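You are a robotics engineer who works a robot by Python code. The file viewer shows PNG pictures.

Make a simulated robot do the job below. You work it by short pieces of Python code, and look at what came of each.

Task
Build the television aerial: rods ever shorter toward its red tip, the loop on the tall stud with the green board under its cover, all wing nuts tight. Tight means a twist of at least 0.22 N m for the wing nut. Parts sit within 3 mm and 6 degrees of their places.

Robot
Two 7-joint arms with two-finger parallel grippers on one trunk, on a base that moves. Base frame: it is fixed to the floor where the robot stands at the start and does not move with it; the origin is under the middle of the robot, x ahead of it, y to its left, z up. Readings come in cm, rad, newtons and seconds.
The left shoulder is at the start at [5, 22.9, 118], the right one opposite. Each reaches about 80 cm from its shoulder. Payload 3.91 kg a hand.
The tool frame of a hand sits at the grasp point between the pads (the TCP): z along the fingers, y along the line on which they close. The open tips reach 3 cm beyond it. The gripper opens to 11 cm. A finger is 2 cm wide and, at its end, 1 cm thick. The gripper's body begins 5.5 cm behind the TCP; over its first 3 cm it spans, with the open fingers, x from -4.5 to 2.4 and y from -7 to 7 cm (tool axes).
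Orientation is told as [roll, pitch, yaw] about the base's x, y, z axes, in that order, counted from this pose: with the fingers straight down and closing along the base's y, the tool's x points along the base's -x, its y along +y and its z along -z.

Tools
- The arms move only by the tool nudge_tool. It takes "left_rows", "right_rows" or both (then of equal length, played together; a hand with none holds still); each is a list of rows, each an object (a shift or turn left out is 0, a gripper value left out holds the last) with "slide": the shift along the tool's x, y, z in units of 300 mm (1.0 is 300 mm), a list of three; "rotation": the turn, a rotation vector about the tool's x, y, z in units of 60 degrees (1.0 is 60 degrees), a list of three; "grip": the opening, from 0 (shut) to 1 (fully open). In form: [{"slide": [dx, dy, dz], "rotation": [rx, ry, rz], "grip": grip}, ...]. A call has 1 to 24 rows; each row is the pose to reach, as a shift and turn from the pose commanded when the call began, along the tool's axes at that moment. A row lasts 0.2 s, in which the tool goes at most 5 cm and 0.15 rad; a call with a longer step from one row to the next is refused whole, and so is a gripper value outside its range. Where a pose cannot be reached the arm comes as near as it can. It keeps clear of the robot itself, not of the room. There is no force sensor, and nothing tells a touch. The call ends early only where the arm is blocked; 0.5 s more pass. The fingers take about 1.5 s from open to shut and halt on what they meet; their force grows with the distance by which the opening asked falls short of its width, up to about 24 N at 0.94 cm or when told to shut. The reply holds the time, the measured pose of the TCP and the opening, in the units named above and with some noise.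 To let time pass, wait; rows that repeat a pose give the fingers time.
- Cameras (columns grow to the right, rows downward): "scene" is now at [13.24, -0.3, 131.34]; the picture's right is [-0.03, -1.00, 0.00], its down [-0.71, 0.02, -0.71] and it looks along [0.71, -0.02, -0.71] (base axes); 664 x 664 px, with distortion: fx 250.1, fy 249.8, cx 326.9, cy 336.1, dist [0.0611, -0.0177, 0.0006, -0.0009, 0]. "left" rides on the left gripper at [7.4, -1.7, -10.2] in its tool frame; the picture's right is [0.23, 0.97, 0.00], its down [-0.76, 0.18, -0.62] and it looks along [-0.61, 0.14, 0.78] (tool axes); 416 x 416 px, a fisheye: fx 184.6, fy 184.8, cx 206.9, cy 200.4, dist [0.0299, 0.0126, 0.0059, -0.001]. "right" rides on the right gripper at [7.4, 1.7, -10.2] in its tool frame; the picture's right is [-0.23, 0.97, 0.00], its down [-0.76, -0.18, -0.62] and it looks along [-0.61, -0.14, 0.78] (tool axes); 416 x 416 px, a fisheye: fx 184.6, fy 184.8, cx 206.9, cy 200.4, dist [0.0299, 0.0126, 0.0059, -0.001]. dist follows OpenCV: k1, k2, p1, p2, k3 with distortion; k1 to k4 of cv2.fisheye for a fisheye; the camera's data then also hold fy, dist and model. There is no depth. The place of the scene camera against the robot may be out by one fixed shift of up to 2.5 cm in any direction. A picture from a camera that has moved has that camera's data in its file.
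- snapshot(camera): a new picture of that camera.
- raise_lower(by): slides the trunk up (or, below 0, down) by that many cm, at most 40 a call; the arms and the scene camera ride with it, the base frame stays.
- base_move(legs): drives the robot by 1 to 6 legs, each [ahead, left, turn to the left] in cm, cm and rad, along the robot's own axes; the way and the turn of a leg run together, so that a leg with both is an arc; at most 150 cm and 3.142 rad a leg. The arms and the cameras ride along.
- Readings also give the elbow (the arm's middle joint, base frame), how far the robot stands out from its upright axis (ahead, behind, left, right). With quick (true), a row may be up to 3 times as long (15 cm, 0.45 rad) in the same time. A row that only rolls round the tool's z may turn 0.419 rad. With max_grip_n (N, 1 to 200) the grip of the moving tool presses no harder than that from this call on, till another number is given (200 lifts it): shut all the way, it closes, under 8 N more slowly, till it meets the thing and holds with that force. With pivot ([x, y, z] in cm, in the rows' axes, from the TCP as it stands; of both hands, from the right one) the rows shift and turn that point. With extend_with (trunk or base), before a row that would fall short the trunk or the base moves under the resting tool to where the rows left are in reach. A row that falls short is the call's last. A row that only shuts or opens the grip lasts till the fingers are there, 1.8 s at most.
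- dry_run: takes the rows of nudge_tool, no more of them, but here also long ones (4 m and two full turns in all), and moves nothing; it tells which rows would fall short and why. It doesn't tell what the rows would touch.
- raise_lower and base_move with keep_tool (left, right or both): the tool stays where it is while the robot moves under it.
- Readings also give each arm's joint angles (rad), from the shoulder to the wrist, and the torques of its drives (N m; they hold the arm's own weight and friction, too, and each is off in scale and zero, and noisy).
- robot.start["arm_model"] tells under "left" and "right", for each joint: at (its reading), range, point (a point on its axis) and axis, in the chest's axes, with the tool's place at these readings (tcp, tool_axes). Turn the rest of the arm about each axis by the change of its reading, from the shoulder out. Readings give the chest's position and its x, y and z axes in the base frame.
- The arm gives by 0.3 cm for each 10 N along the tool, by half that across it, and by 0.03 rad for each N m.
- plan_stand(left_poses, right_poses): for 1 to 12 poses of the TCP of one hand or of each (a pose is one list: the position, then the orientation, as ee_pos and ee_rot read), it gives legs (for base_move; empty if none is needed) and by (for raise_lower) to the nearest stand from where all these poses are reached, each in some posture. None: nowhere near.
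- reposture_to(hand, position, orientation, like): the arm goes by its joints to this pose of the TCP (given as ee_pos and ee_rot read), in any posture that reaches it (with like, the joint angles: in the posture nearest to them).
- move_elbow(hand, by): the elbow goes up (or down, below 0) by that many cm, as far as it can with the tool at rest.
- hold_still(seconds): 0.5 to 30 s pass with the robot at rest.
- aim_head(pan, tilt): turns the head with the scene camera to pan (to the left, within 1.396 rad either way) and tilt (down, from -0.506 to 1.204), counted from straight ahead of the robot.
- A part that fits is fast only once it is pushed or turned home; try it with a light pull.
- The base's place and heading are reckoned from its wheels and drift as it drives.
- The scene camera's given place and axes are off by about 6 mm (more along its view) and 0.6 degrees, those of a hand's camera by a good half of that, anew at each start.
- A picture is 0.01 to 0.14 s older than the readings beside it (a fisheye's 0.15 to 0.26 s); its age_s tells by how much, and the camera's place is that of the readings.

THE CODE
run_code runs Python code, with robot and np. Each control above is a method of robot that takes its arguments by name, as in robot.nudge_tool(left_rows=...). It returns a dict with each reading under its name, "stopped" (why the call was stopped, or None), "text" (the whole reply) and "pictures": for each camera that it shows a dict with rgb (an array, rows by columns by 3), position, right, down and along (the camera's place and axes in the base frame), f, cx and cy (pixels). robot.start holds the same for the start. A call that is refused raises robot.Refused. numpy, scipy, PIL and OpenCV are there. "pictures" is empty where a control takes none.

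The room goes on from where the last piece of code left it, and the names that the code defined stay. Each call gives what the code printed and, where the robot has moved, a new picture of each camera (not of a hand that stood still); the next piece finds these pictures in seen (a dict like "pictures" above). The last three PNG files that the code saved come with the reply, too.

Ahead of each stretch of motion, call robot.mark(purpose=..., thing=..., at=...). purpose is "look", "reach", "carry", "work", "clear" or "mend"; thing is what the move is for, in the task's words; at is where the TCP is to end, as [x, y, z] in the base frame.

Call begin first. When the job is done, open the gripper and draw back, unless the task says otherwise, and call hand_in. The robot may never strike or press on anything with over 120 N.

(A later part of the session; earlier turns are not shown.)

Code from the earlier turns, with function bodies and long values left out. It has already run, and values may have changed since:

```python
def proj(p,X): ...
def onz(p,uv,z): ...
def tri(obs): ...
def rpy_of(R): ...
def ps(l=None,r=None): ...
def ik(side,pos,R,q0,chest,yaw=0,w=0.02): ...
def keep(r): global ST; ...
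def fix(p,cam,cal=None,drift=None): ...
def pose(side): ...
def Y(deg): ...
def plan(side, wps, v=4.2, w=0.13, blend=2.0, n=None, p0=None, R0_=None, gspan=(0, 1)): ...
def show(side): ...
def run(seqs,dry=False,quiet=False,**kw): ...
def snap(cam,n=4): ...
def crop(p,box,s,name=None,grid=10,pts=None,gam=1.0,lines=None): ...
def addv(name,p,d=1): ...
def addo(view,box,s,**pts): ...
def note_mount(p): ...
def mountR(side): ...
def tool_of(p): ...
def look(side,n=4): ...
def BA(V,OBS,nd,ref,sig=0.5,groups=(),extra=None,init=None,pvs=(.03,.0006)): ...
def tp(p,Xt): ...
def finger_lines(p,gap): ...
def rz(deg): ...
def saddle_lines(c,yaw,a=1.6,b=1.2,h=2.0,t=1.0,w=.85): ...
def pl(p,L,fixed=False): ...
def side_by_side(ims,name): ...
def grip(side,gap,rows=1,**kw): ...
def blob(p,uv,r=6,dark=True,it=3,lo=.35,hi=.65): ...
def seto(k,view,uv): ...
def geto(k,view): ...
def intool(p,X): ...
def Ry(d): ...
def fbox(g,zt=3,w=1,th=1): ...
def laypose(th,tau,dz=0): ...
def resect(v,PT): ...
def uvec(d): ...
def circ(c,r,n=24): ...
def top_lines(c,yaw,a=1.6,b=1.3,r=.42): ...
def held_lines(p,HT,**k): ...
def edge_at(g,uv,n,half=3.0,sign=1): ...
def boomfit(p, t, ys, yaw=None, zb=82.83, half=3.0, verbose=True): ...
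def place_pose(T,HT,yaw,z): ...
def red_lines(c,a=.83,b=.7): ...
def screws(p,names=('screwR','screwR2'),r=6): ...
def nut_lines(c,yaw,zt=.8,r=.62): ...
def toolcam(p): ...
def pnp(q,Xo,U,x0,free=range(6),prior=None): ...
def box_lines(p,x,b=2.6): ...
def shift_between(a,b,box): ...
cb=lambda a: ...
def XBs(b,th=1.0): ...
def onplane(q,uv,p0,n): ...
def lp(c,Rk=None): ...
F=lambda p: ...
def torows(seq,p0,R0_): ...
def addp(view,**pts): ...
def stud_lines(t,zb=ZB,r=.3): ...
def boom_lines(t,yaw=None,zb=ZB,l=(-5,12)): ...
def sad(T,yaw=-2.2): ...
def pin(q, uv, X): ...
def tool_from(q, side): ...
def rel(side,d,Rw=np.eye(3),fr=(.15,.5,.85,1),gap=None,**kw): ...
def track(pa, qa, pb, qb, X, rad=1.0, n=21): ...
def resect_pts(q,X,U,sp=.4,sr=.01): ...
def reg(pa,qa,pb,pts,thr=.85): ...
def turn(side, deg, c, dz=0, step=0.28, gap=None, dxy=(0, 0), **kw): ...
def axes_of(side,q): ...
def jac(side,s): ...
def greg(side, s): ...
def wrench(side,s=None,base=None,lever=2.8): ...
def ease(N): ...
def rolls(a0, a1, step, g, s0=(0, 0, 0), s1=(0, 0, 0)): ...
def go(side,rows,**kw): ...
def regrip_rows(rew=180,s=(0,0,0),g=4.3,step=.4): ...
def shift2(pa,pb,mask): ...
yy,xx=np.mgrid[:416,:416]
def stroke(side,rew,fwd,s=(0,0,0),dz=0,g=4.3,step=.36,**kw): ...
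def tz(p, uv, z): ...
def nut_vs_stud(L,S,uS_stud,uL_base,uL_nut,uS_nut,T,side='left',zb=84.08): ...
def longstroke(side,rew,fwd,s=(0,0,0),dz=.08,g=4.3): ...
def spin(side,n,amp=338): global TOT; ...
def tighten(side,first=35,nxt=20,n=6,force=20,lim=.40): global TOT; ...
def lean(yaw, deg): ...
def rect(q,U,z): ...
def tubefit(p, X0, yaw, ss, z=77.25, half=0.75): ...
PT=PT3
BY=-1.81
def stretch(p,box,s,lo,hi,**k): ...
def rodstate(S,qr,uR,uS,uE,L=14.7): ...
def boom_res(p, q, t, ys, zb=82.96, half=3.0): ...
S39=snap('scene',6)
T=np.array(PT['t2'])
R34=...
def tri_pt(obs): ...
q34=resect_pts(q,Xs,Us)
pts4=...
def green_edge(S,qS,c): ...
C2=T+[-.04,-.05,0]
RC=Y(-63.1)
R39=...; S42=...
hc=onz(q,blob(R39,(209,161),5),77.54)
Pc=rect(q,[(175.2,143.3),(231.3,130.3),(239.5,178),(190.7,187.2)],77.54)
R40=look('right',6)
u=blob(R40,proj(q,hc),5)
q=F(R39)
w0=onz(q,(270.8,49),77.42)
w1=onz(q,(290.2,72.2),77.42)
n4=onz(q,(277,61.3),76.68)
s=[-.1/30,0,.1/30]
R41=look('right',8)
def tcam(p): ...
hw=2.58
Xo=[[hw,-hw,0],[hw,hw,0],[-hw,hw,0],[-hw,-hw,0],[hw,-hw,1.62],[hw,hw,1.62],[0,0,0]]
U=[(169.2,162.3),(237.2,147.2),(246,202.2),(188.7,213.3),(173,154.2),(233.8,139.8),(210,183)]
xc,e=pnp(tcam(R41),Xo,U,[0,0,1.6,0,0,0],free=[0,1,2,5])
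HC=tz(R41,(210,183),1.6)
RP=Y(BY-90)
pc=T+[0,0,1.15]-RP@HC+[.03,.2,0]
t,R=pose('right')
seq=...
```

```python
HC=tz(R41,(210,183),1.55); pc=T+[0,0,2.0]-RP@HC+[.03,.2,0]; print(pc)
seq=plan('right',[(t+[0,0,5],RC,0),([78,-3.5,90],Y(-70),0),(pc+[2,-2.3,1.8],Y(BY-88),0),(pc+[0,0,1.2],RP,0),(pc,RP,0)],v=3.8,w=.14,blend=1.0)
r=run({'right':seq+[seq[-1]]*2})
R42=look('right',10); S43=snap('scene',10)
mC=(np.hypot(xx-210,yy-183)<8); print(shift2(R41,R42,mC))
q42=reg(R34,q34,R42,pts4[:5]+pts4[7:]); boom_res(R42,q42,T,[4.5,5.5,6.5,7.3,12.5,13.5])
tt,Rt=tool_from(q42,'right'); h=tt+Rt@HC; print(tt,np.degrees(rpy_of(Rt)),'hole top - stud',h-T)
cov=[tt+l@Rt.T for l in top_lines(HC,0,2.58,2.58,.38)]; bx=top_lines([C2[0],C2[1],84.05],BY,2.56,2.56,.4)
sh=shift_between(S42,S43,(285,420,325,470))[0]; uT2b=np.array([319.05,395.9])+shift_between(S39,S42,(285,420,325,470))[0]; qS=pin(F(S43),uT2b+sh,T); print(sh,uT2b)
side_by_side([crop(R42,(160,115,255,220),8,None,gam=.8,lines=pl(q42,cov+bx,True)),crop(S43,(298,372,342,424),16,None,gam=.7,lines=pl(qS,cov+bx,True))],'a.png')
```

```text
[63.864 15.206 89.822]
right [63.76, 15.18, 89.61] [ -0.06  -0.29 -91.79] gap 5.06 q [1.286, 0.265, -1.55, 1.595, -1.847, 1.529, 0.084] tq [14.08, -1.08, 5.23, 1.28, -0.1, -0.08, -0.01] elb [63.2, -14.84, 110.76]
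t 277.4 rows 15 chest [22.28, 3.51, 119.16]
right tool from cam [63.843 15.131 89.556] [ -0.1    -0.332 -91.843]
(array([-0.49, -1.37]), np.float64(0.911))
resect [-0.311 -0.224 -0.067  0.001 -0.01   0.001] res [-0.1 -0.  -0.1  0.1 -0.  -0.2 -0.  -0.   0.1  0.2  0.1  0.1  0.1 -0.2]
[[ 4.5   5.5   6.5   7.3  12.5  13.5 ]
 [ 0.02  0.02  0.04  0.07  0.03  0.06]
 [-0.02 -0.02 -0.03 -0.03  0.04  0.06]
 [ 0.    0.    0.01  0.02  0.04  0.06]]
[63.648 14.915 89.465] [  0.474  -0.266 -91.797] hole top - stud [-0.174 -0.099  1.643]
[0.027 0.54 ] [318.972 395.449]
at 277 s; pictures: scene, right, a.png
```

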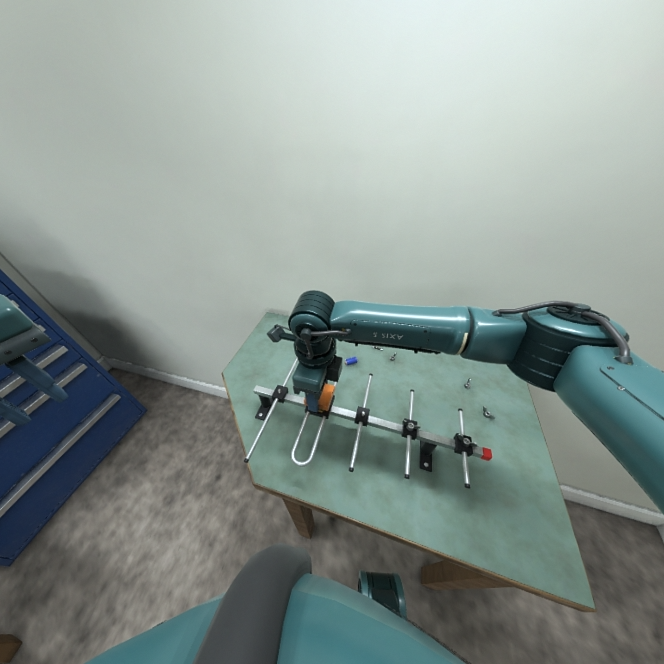

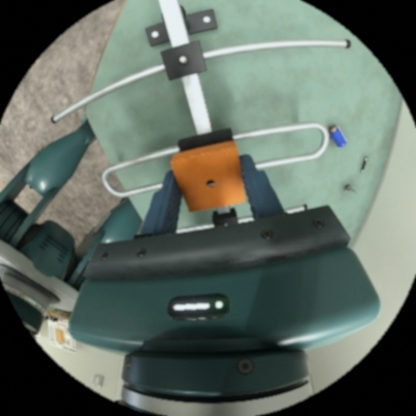

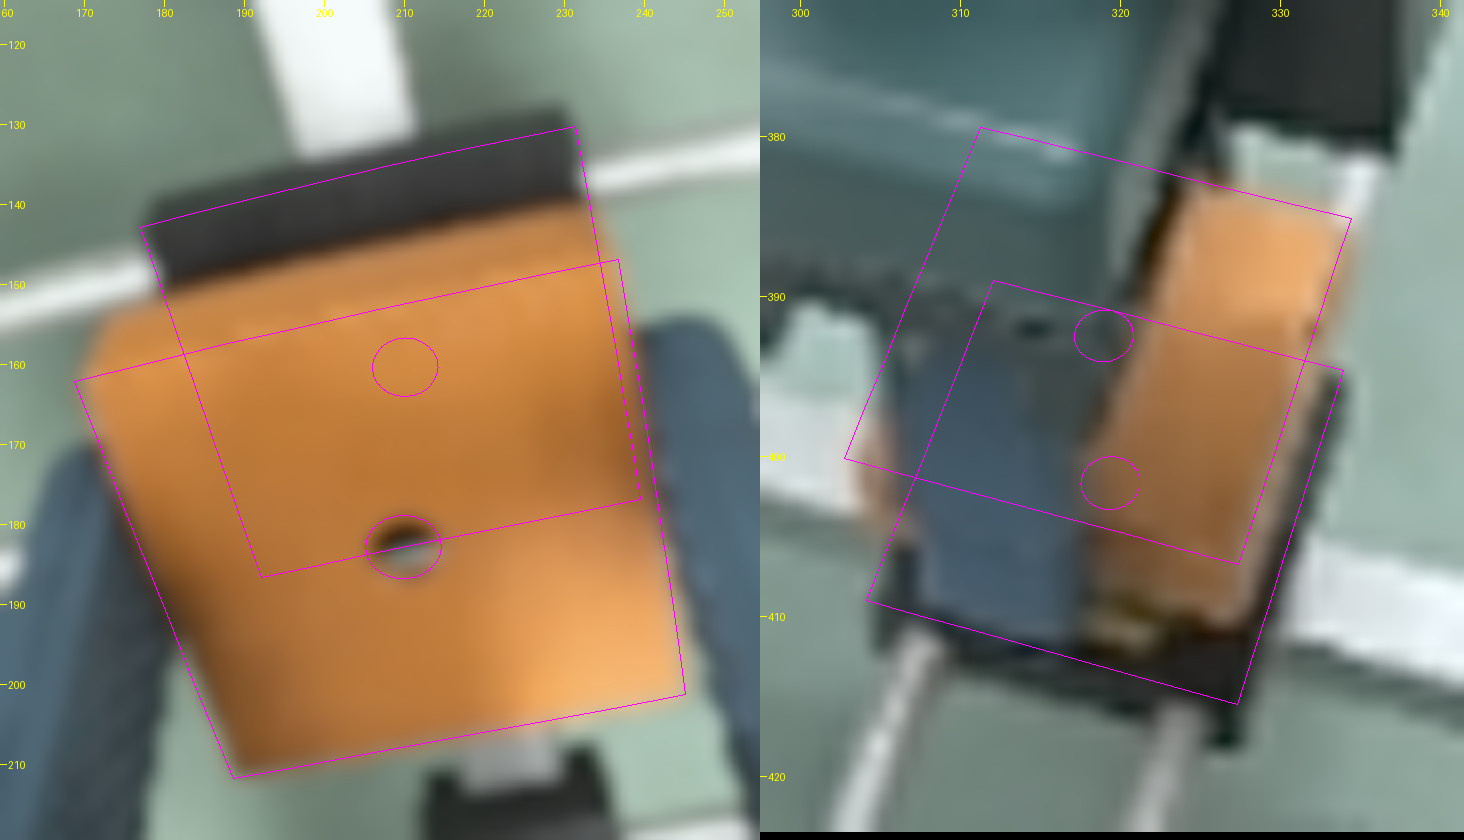

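```python
t,R=pose('right'); dd=np.array([.16,.11,0])
r=run({'right':[(t+dd*a+[0,0,-z],R,0) for a,z in ((.5,.2),(1,.65),(1,1.0),(1,1.12),(1,1.12),(1,1.12))]}); wrench('right')
R43=look('right',10); S44=snap('scene',10); pts5=pts4[:5]+pts4[7:]
q43=reg(R34,q34,R43,pts5)
tt,Rt=tool_from(q43,'right'); h=tt+Rt@HC; print(tt,np.degrees(rpy_of(Rt)),'hole top - stud',h-T)
cov=[tt+l@Rt.T for l in top_lines(HC,0,2.58,2.58,.38)]
sh=shift_between(S42,S44,(285,420,325,470))[0]; qS=pin(F(S44),uT2b+sh,T)
side_by_side([crop(R43,(195,168,225,198),26,None,gam=.8,lines=pl(q43,cov+[circ(T,.3)],True)),crop(S44,(298,372,342,424),16,None,gam=.7,lines=pl(qS,cov+bx,True))],'a.png')
```

```text
right [63.9, 15.25, 88.59] [ -0.06  -0.29 -91.79] gap 5.06 q [1.269, 0.26, -1.564, 1.571, -1.862, 1.508, 0.07] tq [14.05, -0.98, 5.57, 1.91, -0.03, 0.02, -0.05] elb [63.26, -14.89, 110.06]
t 278.7 rows 6 chest [22.28, 3.51, 119.16]
right lateral F [-0.1  0.1] twist 0.0 tq [14.05 -0.98  5.57  1.91 -0.03  0.02 -0.05]
right tool from cam [63.981 15.216 88.385] [ -0.084  -0.405 -91.804]
resect [-0.203 -0.288 -0.063  0.003 -0.01   0.001] res [ 0.  -0.  -0.1  0.  -0.2 -0.4  0.2  0.2  0.   0.3  0.   0.   0.  -0.2]
[63.888 14.963 88.279] [  0.455  -0.196 -91.757] hole top - stud [ 0.066 -0.049  0.457]
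at 279 s; pictures: scene, right, a.png
```

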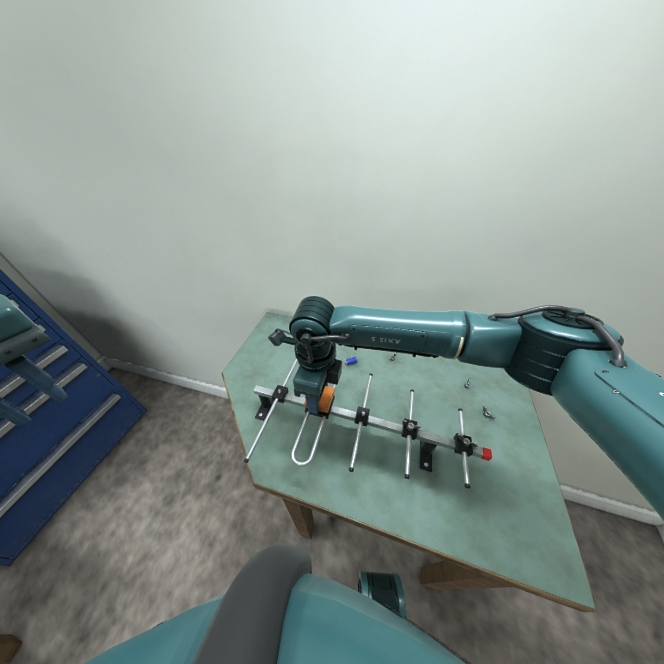

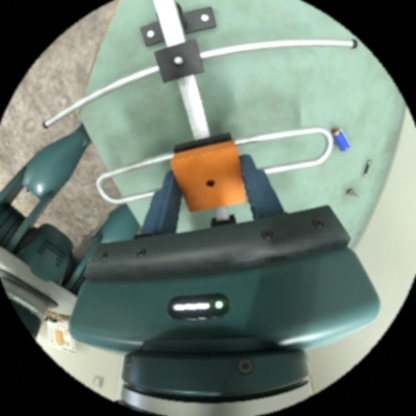

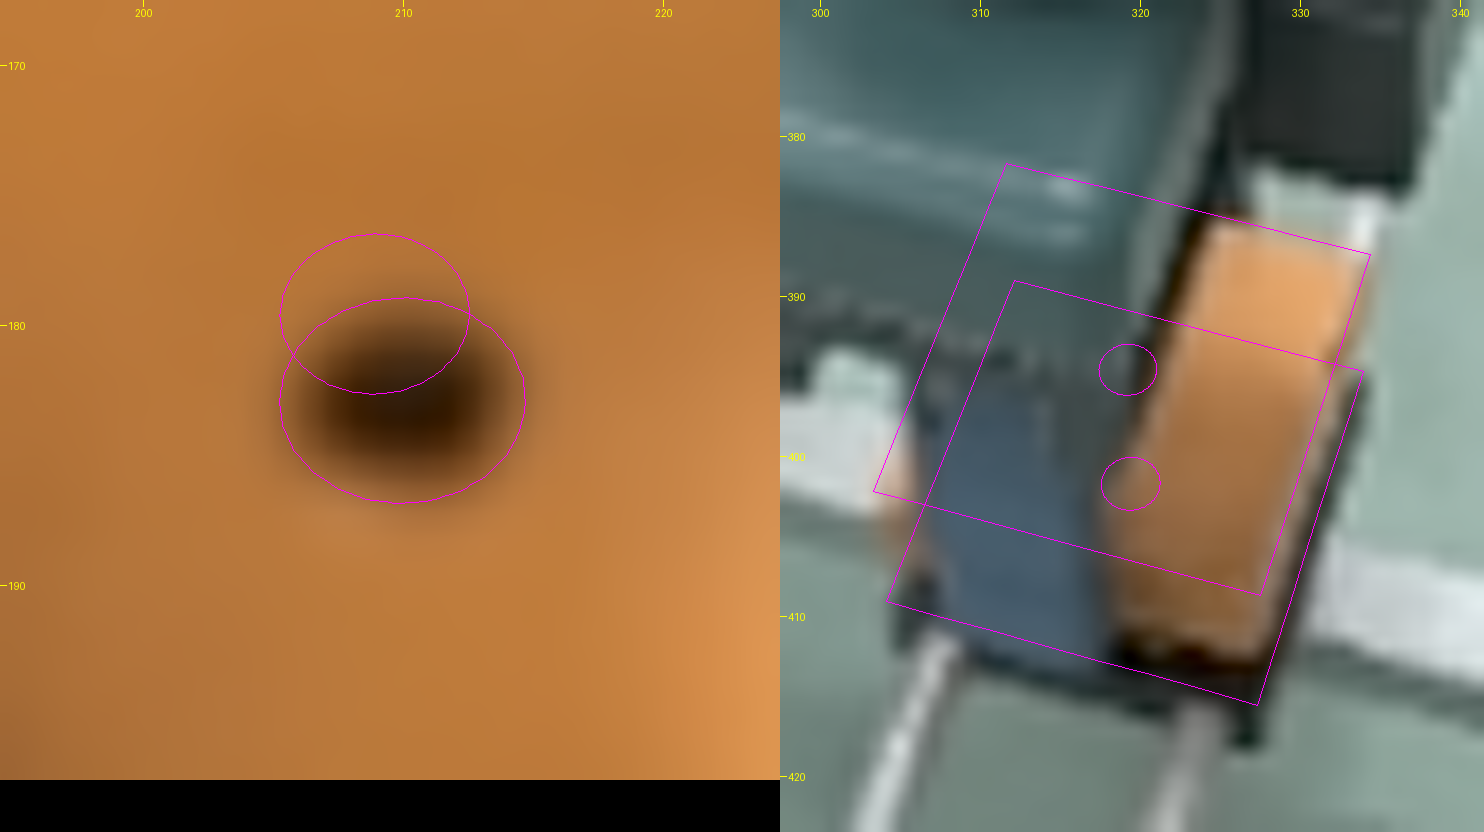

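```python
t,R=pose('right'); dd=np.array([-.06,.06,0])
r=run({'right':[(t+dd*a+[0,0,-z],R,0) for a,z in ((1,.05),(1,.25),(1,.5),(1,.68),(1,.7),(1,.7))]}); wrench('right')
R44=look('right',10)
q44=reg(R34,q34,R44,pts5)
tt,Rt=tool_from(q44,'right'); h=tt+Rt@HC; print(tt,np.degrees(rpy_of(Rt)),'hole top - stud',h-T)
side_by_side([crop(R_,(160,125,255,220),8,None,gam=.8) for R_ in (R43,R44)],'a.png')
```

```text
right [63.93, 15.27, 87.67] [ -0.06  -0.29 -91.79] gap 5.06 q [1.258, 0.257, -1.571, 1.562, -1.873, 1.496, 0.068] tq [14.11, -0.68, 5.51, 1.51, 0.04, 0.02, -0.05] elb [63.1, -14.81, 109.65]
t 280.0 rows 6 chest [22.28, 3.51, 119.16]
right lateral F [0.2 0.1] twist 0.0 tq [14.11 -0.68  5.51  1.51  0.04  0.02 -0.05]
right tool from cam [64.056 15.294 87.568] [ -0.067  -0.358 -91.789]
resect [-0.306 -0.339  0.044  0.003 -0.009  0.001] res [-0.  -0.1 -0.1  0.1 -0.2 -0.4  0.5  0.2 -0.1  0.4  0.1 -0.1  0.  -0.2]
[63.856 14.982 87.575] [  0.427  -0.188 -91.706] hole top - stud [ 0.033 -0.03  -0.246]
at 280 s; pictures: scene, right, a.png
```

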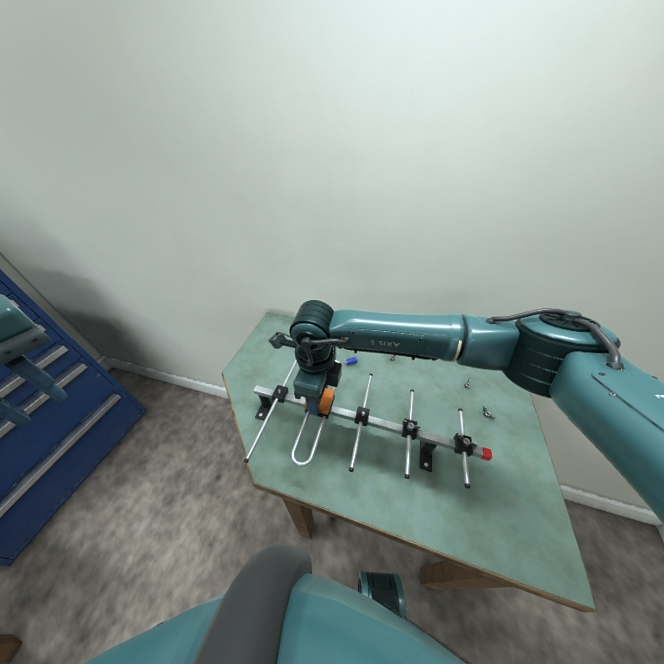

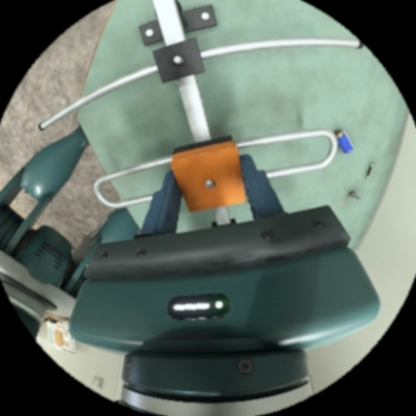

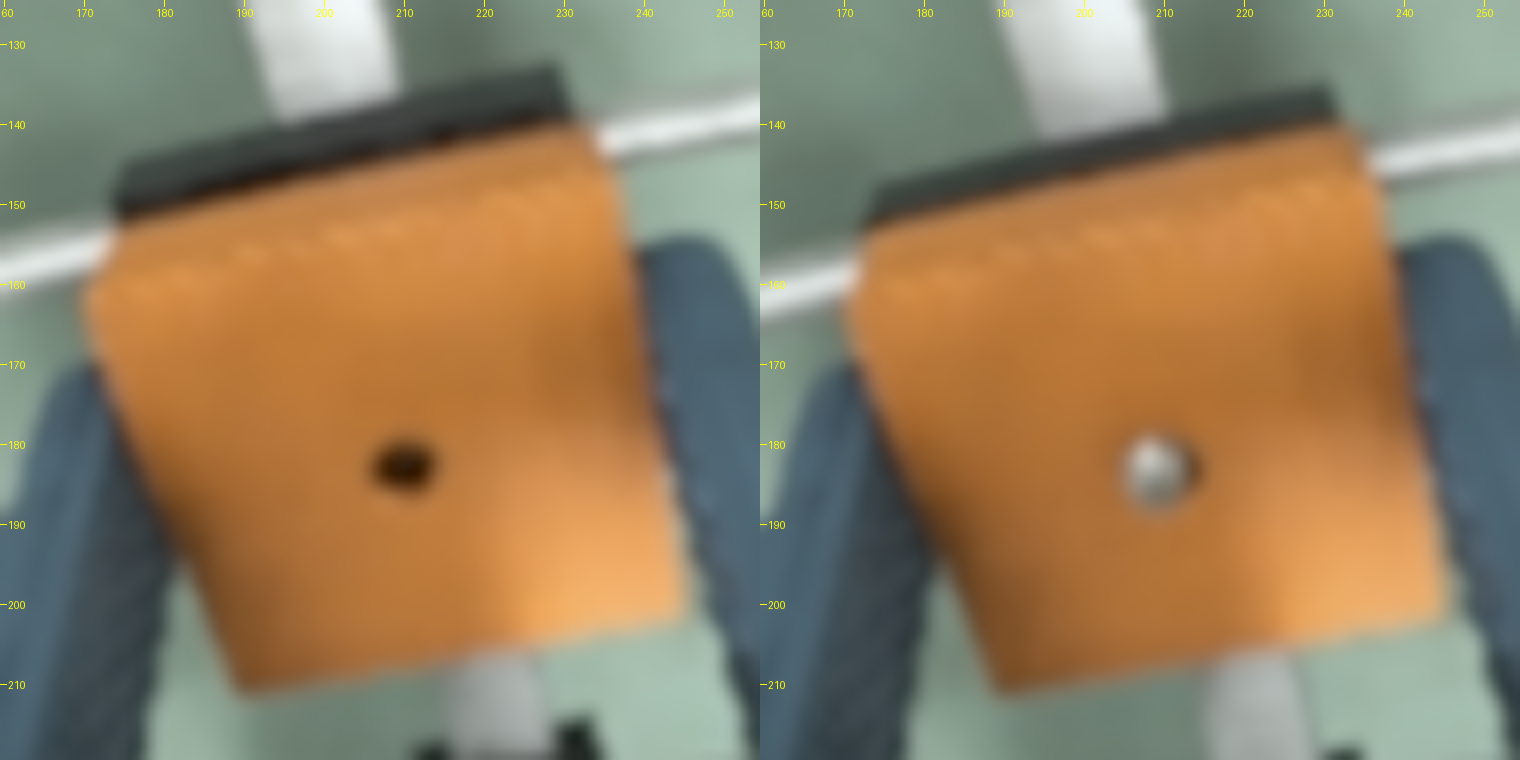

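```python
t,R=pose('right'); dd=np.array([-.075,0,0])
r=run({'right':[(t+dd*a+[0,0,-z],R,0) for a,z in ((1,.06),(1,.25),(1,.45),(1,.52),(1,.52))]}); wrench('right')
R45=look('right',10)
q45=reg(R44,q44,R45,pts5)
tt,Rt=tool_from(q45,'right'); h=tt+Rt@HC; print(tt,np.degrees(rpy_of(Rt)),'hole top - stud',h-T)
side_by_side([crop(R_,(160,125,255,220),8,None,gam=.8) for R_ in (R44,R45)],'a.png')
```

```text
right [63.79, 15.41, 87.41] [ -0.06  -0.17 -91.67] gap 5.06 q [1.251, 0.255, -1.574, 1.557, -1.876, 1.489, 0.063] tq [11.8, -0.62, 3.83, 0.09, -0.53, -0.53, -0.06] elb [63.22, -14.41, 109.54]
t 281.1 rows 5 chest [22.23, 3.48, 119.17]
right lateral F [-2.4 -2.5] twist -0.01 tq [11.8  -0.62  3.83  0.09 -0.53 -0.53 -0.06]
right tool from cam [64.04  15.258 87.396] [ -0.111  -0.178 -91.547]
resect [-0.358 -0.249 -0.109  0.002 -0.01  -0.002] res [-0.  -0.  -0.1  0.  -0.   0.   0.2  0.1 -0.2 -0.1  0.1  0.1  0.1 -0.1]
[63.781 15.037 87.251] [  0.474  -0.028 -91.639] hole top - stud [-0.04   0.029 -0.571]
at 281 s; pictures: scene, right, a.png
```

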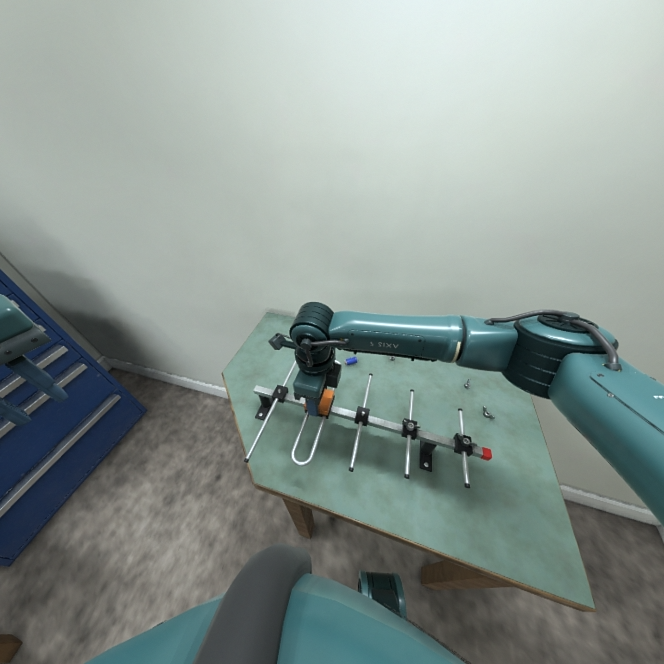

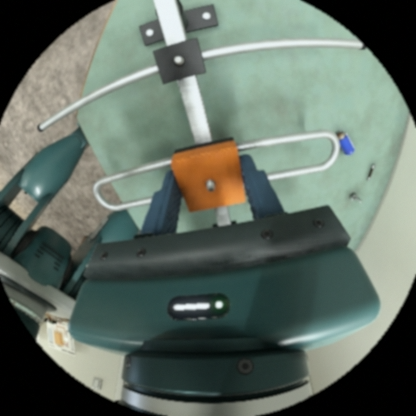

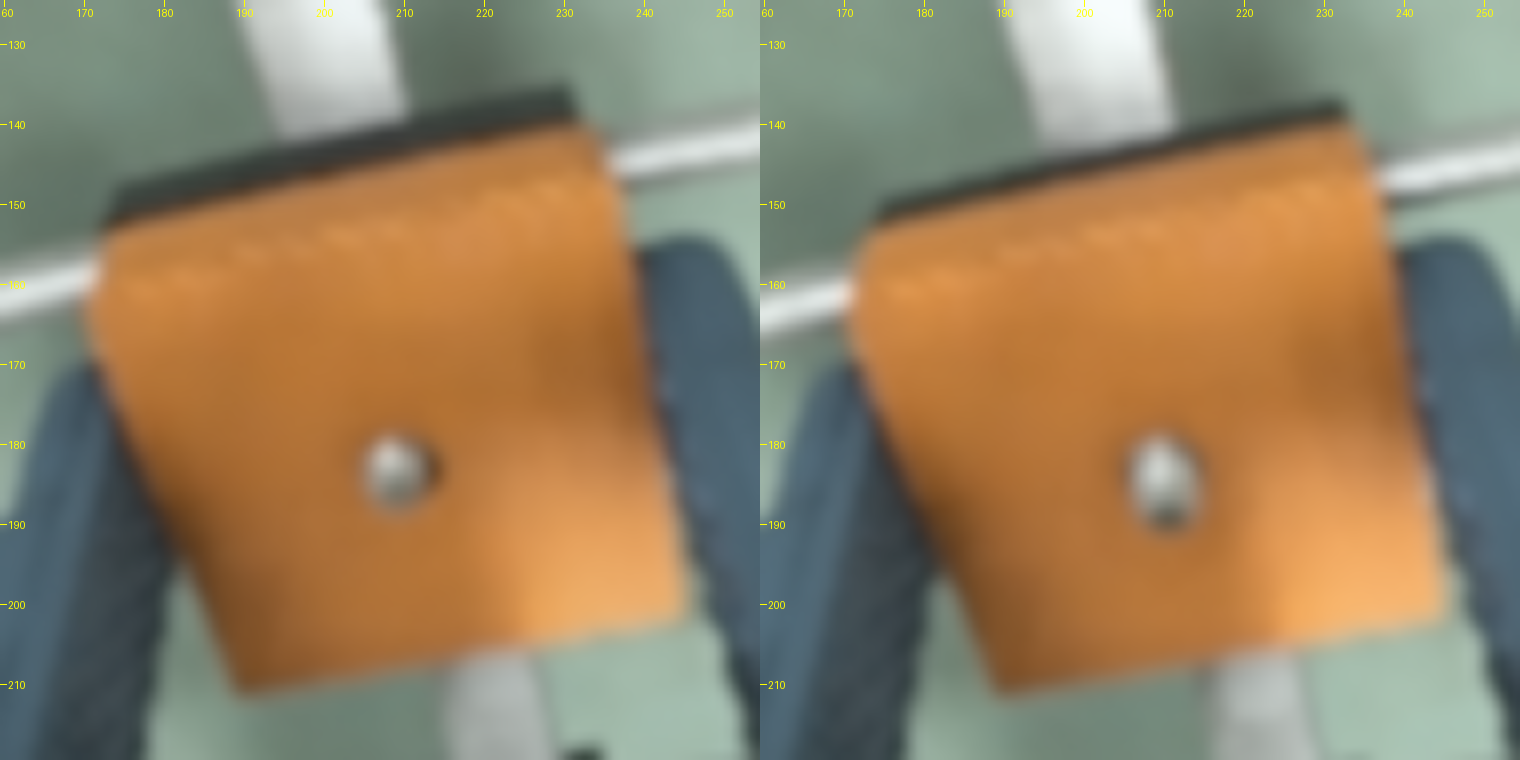

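```python
robot.mark(purpose='clear',thing='orange cover',at=[63.8,15,91.5])
grip('right',6.3,max_grip_n=200)
t,R=pose('right'); N0=np.array([87.33,.2,79.12]); RN=Y(-118.5)
robot.mark(purpose='reach',thing='wing nut for the tall stud',at=N0.tolist())
seq=plan('right',[(t+[0,0,3.8],R,6.3),([74,9,91],Y(-104),5.2),(N0+[-1,.5,7],RN,4.6),(N0+[0,0,3.3],RN,4.6)],v=4.0,w=.14,blend=1.4)
r=run({'right':seq},dry=True)
if 'every row' in r['text']:
    r=run({'right':seq+[seq[-1]]*2})
    R46=look('right',8); S45=snap('scene',10)
    side_by_side([crop(R46,(175,125,245,195),11,None,gam=1.,lines=pl(R46,[circ([87.33,.2,76.68],.6)])),crop(S45,(298,378,342,424),17,None,gam=.8)],'a.png')
```

```text
right [63.91, 15.31, 87.12] [ -0.11  -0.06 -91.67] gap 6.29 q [1.248, 0.255, -1.576, 1.553, -1.88, 1.482, 0.063] tq [14.81, -1.13, 5.21, 1.98, -0.07, 0.08, -0.03] elb [62.79, -14.65, 109.51]
11 every row is in reach
right [87.24, 0.07, 82.65] [   0.34   -0.11 -118.49] gap 4.55 q [1.236, 0.312, -1.473, 0.686, -1.777, 1.321, -0.401] tq [17.26, 1.18, 2.73, 1.44, -0.08, -0.12, -0.02] elb [63.18, -16.15, 109.64]
t 284.4 rows 13 chest [22.28, 3.51, 119.16]
right tool from cam [87.184 -0.009 82.548] [   0.347   -0.144 -118.452]
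at 284 s; pictures: scene, right, a.png
```

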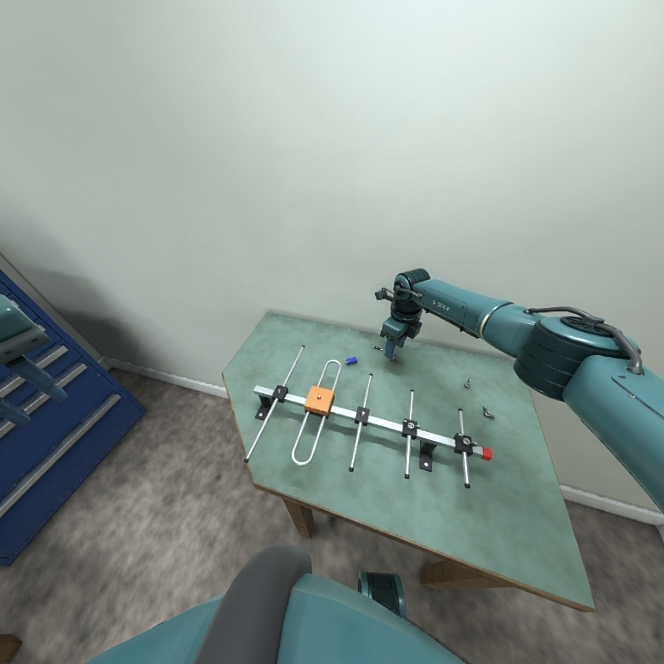

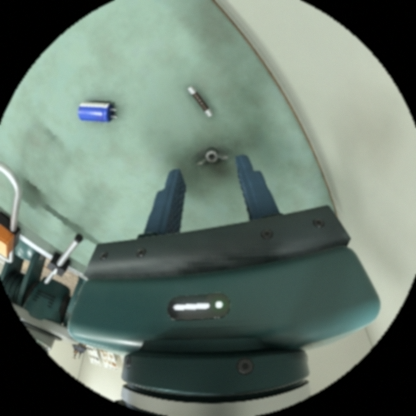

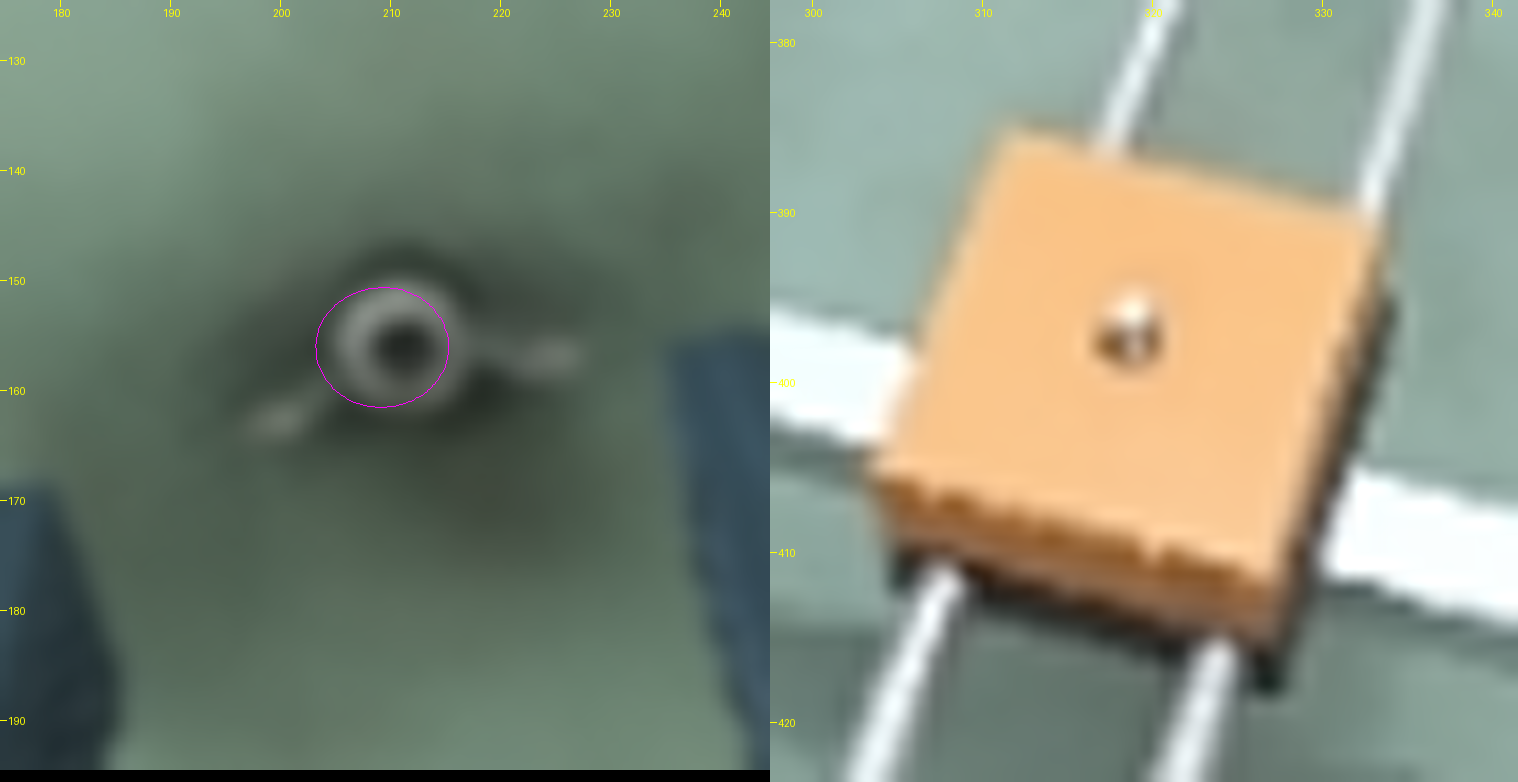

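```python
q=F(R46); h=onz(q,(210.9,155.6),76.68); w0=onz(q,(199.7,162.6),77.42); w1=onz(q,(224.3,156.8),77.42); wy=np.degrees(np.arctan2(*(w1-w0)[1::-1])); print(h,(w0+w1)/2,wy)
RN=Y(wy-90); g=np.array([h[0],h[1],79.12])
seq=plan('right',[(g+[0,0,1.7],RN,4.5),(g,RN,4.3)],v=1.7,blend=.5)
r=run({'right':seq+[seq[-1]]}); wrench('right')
R47=look('right',6); q=F(R47); u=blob(R47,proj(q,h),4); print(u,intool(R47,onz(q,u,76.68)))
crop(R47,(175,145,245,205),11,'a.png',gam=.8)
```

```text
[87.491  0.144 76.68 ] [87.491  0.028 77.42 ] -27.195466455791653
right [87.59, 0.45, 79.24] [   0.11    0.23 -117.34] gap 4.38 q [1.194, 0.199, -1.464, 0.454, -1.763, 1.25, -0.536] tq [17.28, 0.95, 1.69, 1.06, -0.04, -0.09, 0.01] elb [62.27, -12.92, 107.73]
t 285.8 rows 6 chest [22.28, 3.52, 119.16]
right lateral F [-0.5 -0.1] twist 0.06 tq [17.28  0.95  1.69  1.06 -0.04 -0.09  0.01]
right tool from cam [87.571  0.508 79.204] [   0.089    0.183 -117.456]
[212.747 178.883] [-0.34   0.108  2.523]
at 286 s; pictures: scene, right, a.png
```

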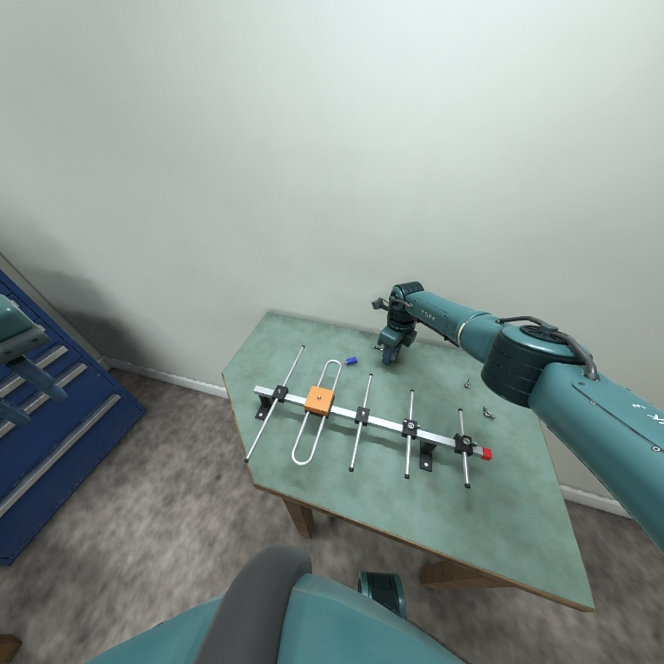

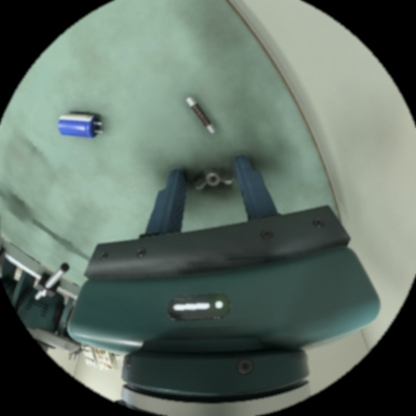

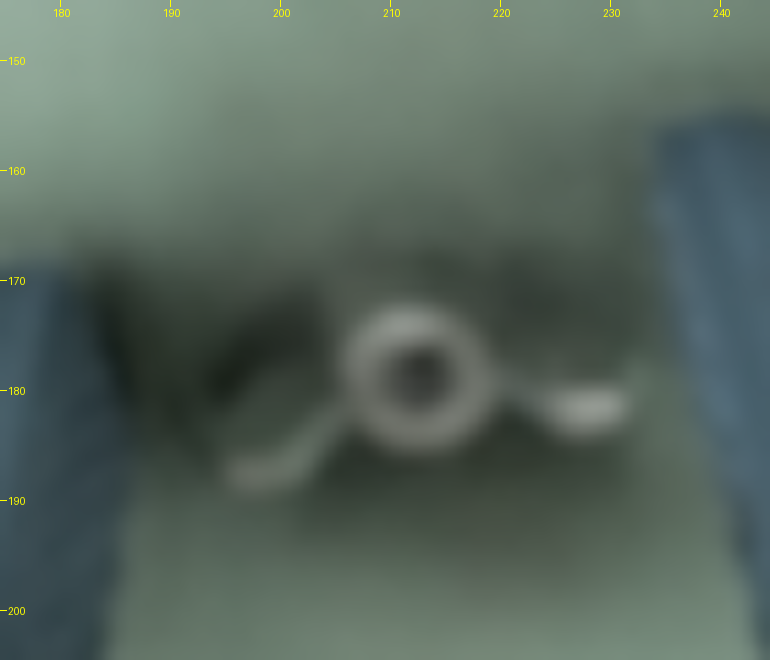

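```python
s=[-.3/30,.16/30,.05/30]
go('right',[{'slide':s,'rotation':[0,0,0],'grip':4.3/11},{'slide':s,'rotation':[0,0,0],'grip':0.}],max_grip_n=16)
R48=look('right',4); u=blob(R48,(210,177),4); HN=tz(R48,u,2.45); print(u,HN)
assert 3.1<ST['right_finger_gap']<3.4
t,R=pose('right'); RP=Y(74); pn=T+[0,.12,1.65]-RP@HN
robot.mark(purpose='carry',thing='wing nut for the tall stud',at=[T[0],T[1],89.3])
seq=plan('right',[(t+[-.5,0,5],RN,0),([82,3.5,90],Y(-85),0),([73,9,92.5],Y(-5),0),(pn+[.8,-.5,2],Y(68),0),(pn,RP,0)],v=3.8,w=.23,blend=1.0)
print(np.array([np.r_[s[0],np.degrees(rpy_of(s[1]))[2]] for s in seq]).round(1))
print(robot.dry_run(right_rows=torows(seq,*pose('right')))['text'])
```

```text
right [87.41, 0.01, 79.1] [   0.11    0.23 -117.46] gap 3.27 q [1.19, 0.216, -1.466, 0.475, -1.763, 1.248, -0.532] tq [17.29, 0.41, 1.86, 0.51, 0.03, 0.0, -0.08] elb [62.29, -13.42, 107.9]
t 286.9 fk [ 61.481 -21.9   -40.011] rows 2
right tool from cam [87.467 -0.007 79.089] [   0.192    0.116 -117.502]
[209.606 177.03 ] [-0.055 -0.101  2.45 ]
[[  87.4   -0.    80.  -117.4]
 [  87.1    0.    82.8 -117.3]
 [  85.6    1.    85.7 -108.3]
 [  83.6    2.4   88.1  -95.2]
 [  81.7    3.7   90.   -82. ]
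 [  80.2    4.6   90.5  -68.9]
 [  78.7    5.5   90.9  -55.8]
 [  77.2    6.4   91.3  -42.6]
 [  75.8    7.3   91.7  -29.5]
 [  74.3    8.2   92.1  -16.3]
 [  72.8    9.1   92.5   -3.2]
 [  71.2   10.1   92.5   10. ]
 [  69.7   11.1   92.5   23.1]
 [  68.2   12.1   92.4   36.2]
 [  66.6   13.1   92.4   49.4]
 [  65.1   14.1   92.4   62.5]
 [  64.    14.8   91.2   71.4]
 [  63.6   15.    90.4   74. ]]
every row is in reach
at 287 s; pictures: scene, right
```

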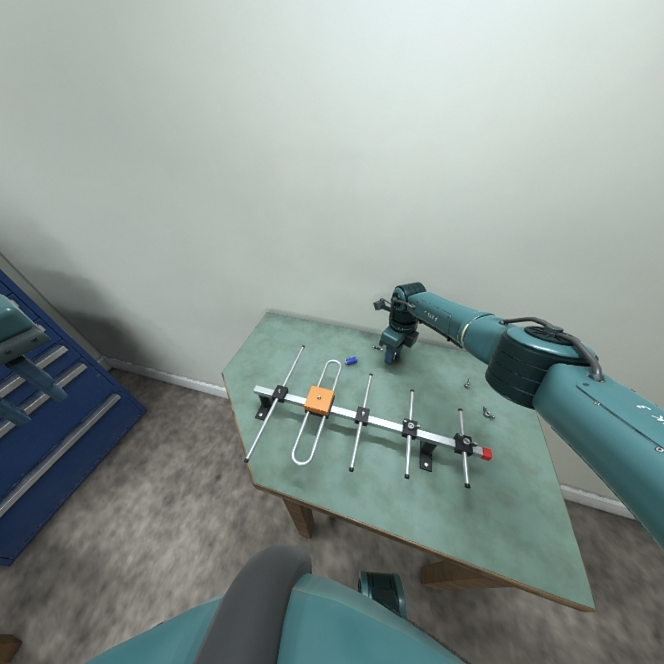

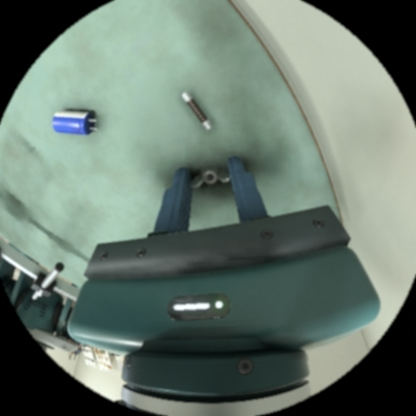

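```python
RP=Y(62); pn=T+[0,.1,1.65]-RP@HN
seq=plan('right',[(t+[-.5,0,5],RN,0),([82,3.5,90],Y(-85),0),([73,9,92.5],Y(-12),0),(pn+[.8,-.5,2],Y(56),0),(pn,RP,0)],v=3.8,w=.23,blend=1.0)
r=run({'right':seq+[seq[-1]]*2},quick=True)
R49=look('right',8); S46=snap('scene',10)
side_by_side([crop(R49,(170,120,255,205),9,None,gam=.8),crop(S46,(298,374,342,420),17,None,gam=.8)],'a.png')
```

```text
right [63.74, 14.74, 90.61] [ 0.17  0.11 62.28] gap 3.27 q [1.382, 0.283, -1.644, 1.625, -1.758, 1.456, -2.58] tq [14.08, 0.13, 5.52, 1.05, 0.04, -0.06, -0.06] elb [64.04, -15.34, 113.19]
t 291.0 rows 20 chest [22.28, 3.51, 119.16]
right tool from cam [63.768 14.692 90.457] [ 0.215  0.127 62.201]
at 291 s; pictures: scene, right, a.png
```

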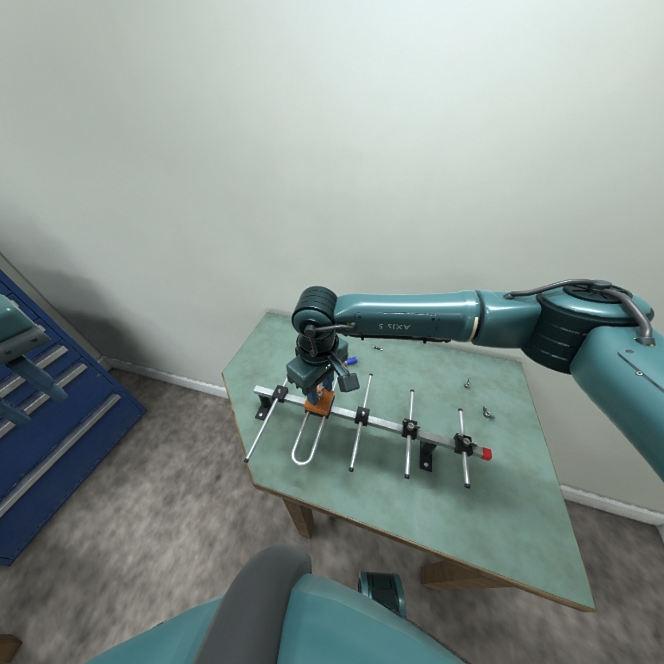

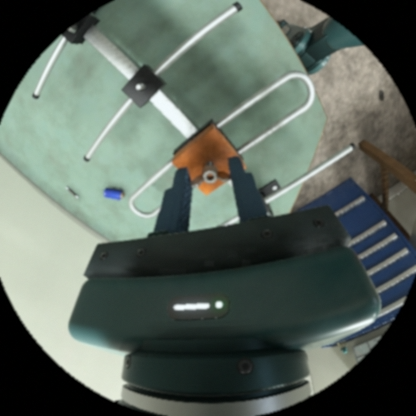

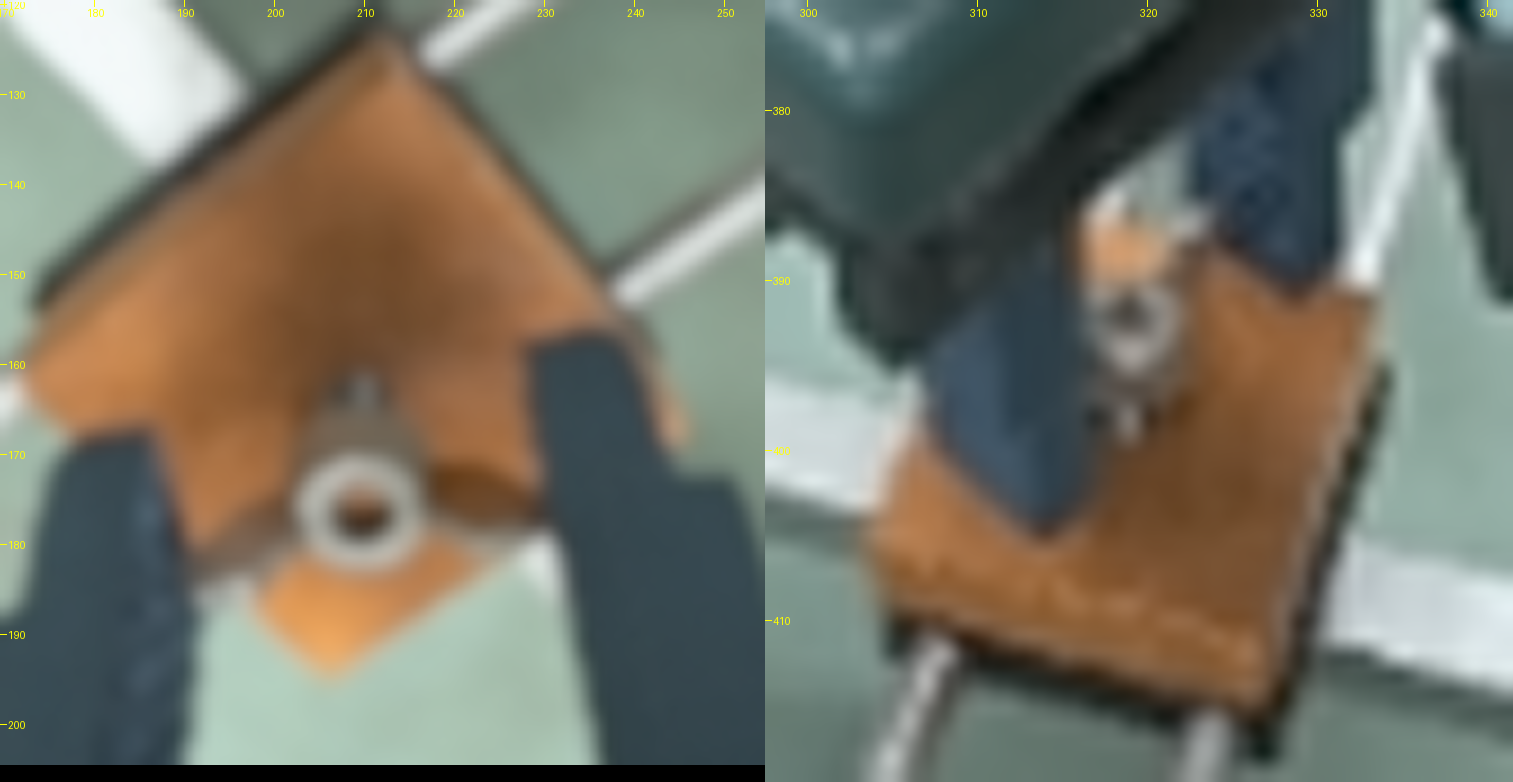

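```python
q=F(R49); Cc=T+[-.04,.03,-.58]; cs=top_lines(Cc,BY,2.58,2.58,.4)
print(proj(q,cs[0][:4]).round(1),proj(q,PT['t3']),proj(q,PT['t1']))
Xs=[cs[0][1],cs[0][2],cs[0][3],Cc,PT['t3'],PT['t1']]; Us=[(171.3,161.5),(206,196),(246.5,167.5),(209.8,164),blob(R49,(141,87),4,False),blob(R49,(273,188),3,False)]
q49=resect_pts(q,Xs,Us); boom_res(R49,q49,T,[-3.8,-4.5,-5.5,-6.5,-7.3,-12.5,-14,-16])
sh=shift_between(S45,S46,(285,420,325,470))[0]; uT2=np.array([319.05,395.9])+shift_between(S39,S45,(285,420,325,470))[0]; print(sh,uT2)
qS=pin(F(S46),uT2+sh,T); uL=np.array([209.6,176.4]); uS=np.array([319.0,392.4]); X,res=tri([(q49,uL),(qS,uS)]); tt,Rt=tool_from(q49,'right'); print('tri',X-T,res,'in tool',(X-tt)@Rt)
print('by depth',tt+Rt@tz(R49,uL,2.42)-T,np.degrees(rpy_of(Rt)))
ln=cs+[circ(T,.3),circ(X,.6),circ(X-[0,0,.85],.72)]
side_by_side([crop(R49,(170,120,255,205),9,None,gam=.8,lines=pl(q49,ln,True)),crop(S46,(298,374,342,420),17,None,gam=.8,lines=pl(qS,ln,True))],'a.png')
```

```text
[[217.1 128.3]
 [174.1 162.5]
 [208.6 195.9]
 [249.5 168.9]] [142.7    88.532] [258.68  214.033]
resect [-0.082  0.21  -0.25   0.011 -0.001 -0.005] res [ -0.4   0.    0.4  -1.1   1.1  -0.2  -0.   -0.    0.    0.2 -16.9  25.3]
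[[ -3.8   -4.5   -5.5   -6.5   -7.3  -12.5  -14.   -16.  ]
 [  0.02   0.01  -0.     0.     0.01  -0.03  -0.04  -0.06]
 [ -0.06  -0.03  -0.05  -0.07  -0.05  -0.13  -0.14  -0.16]
 [ -0.02  -0.01  -0.03  -0.04  -0.02  -0.08  -0.09  -0.11]]
[-0.041  0.129] [319.086 395.908]
tri [ 0.001 -0.008  1.518] [[0.1, -0.8], [-0.1, -0.3]] in tool [ 0.057 -0.064  2.488]
by depth [0.035 0.011 1.586] [ 0.461 -0.429 61.891]
at 291 s; pictures: a.png
```

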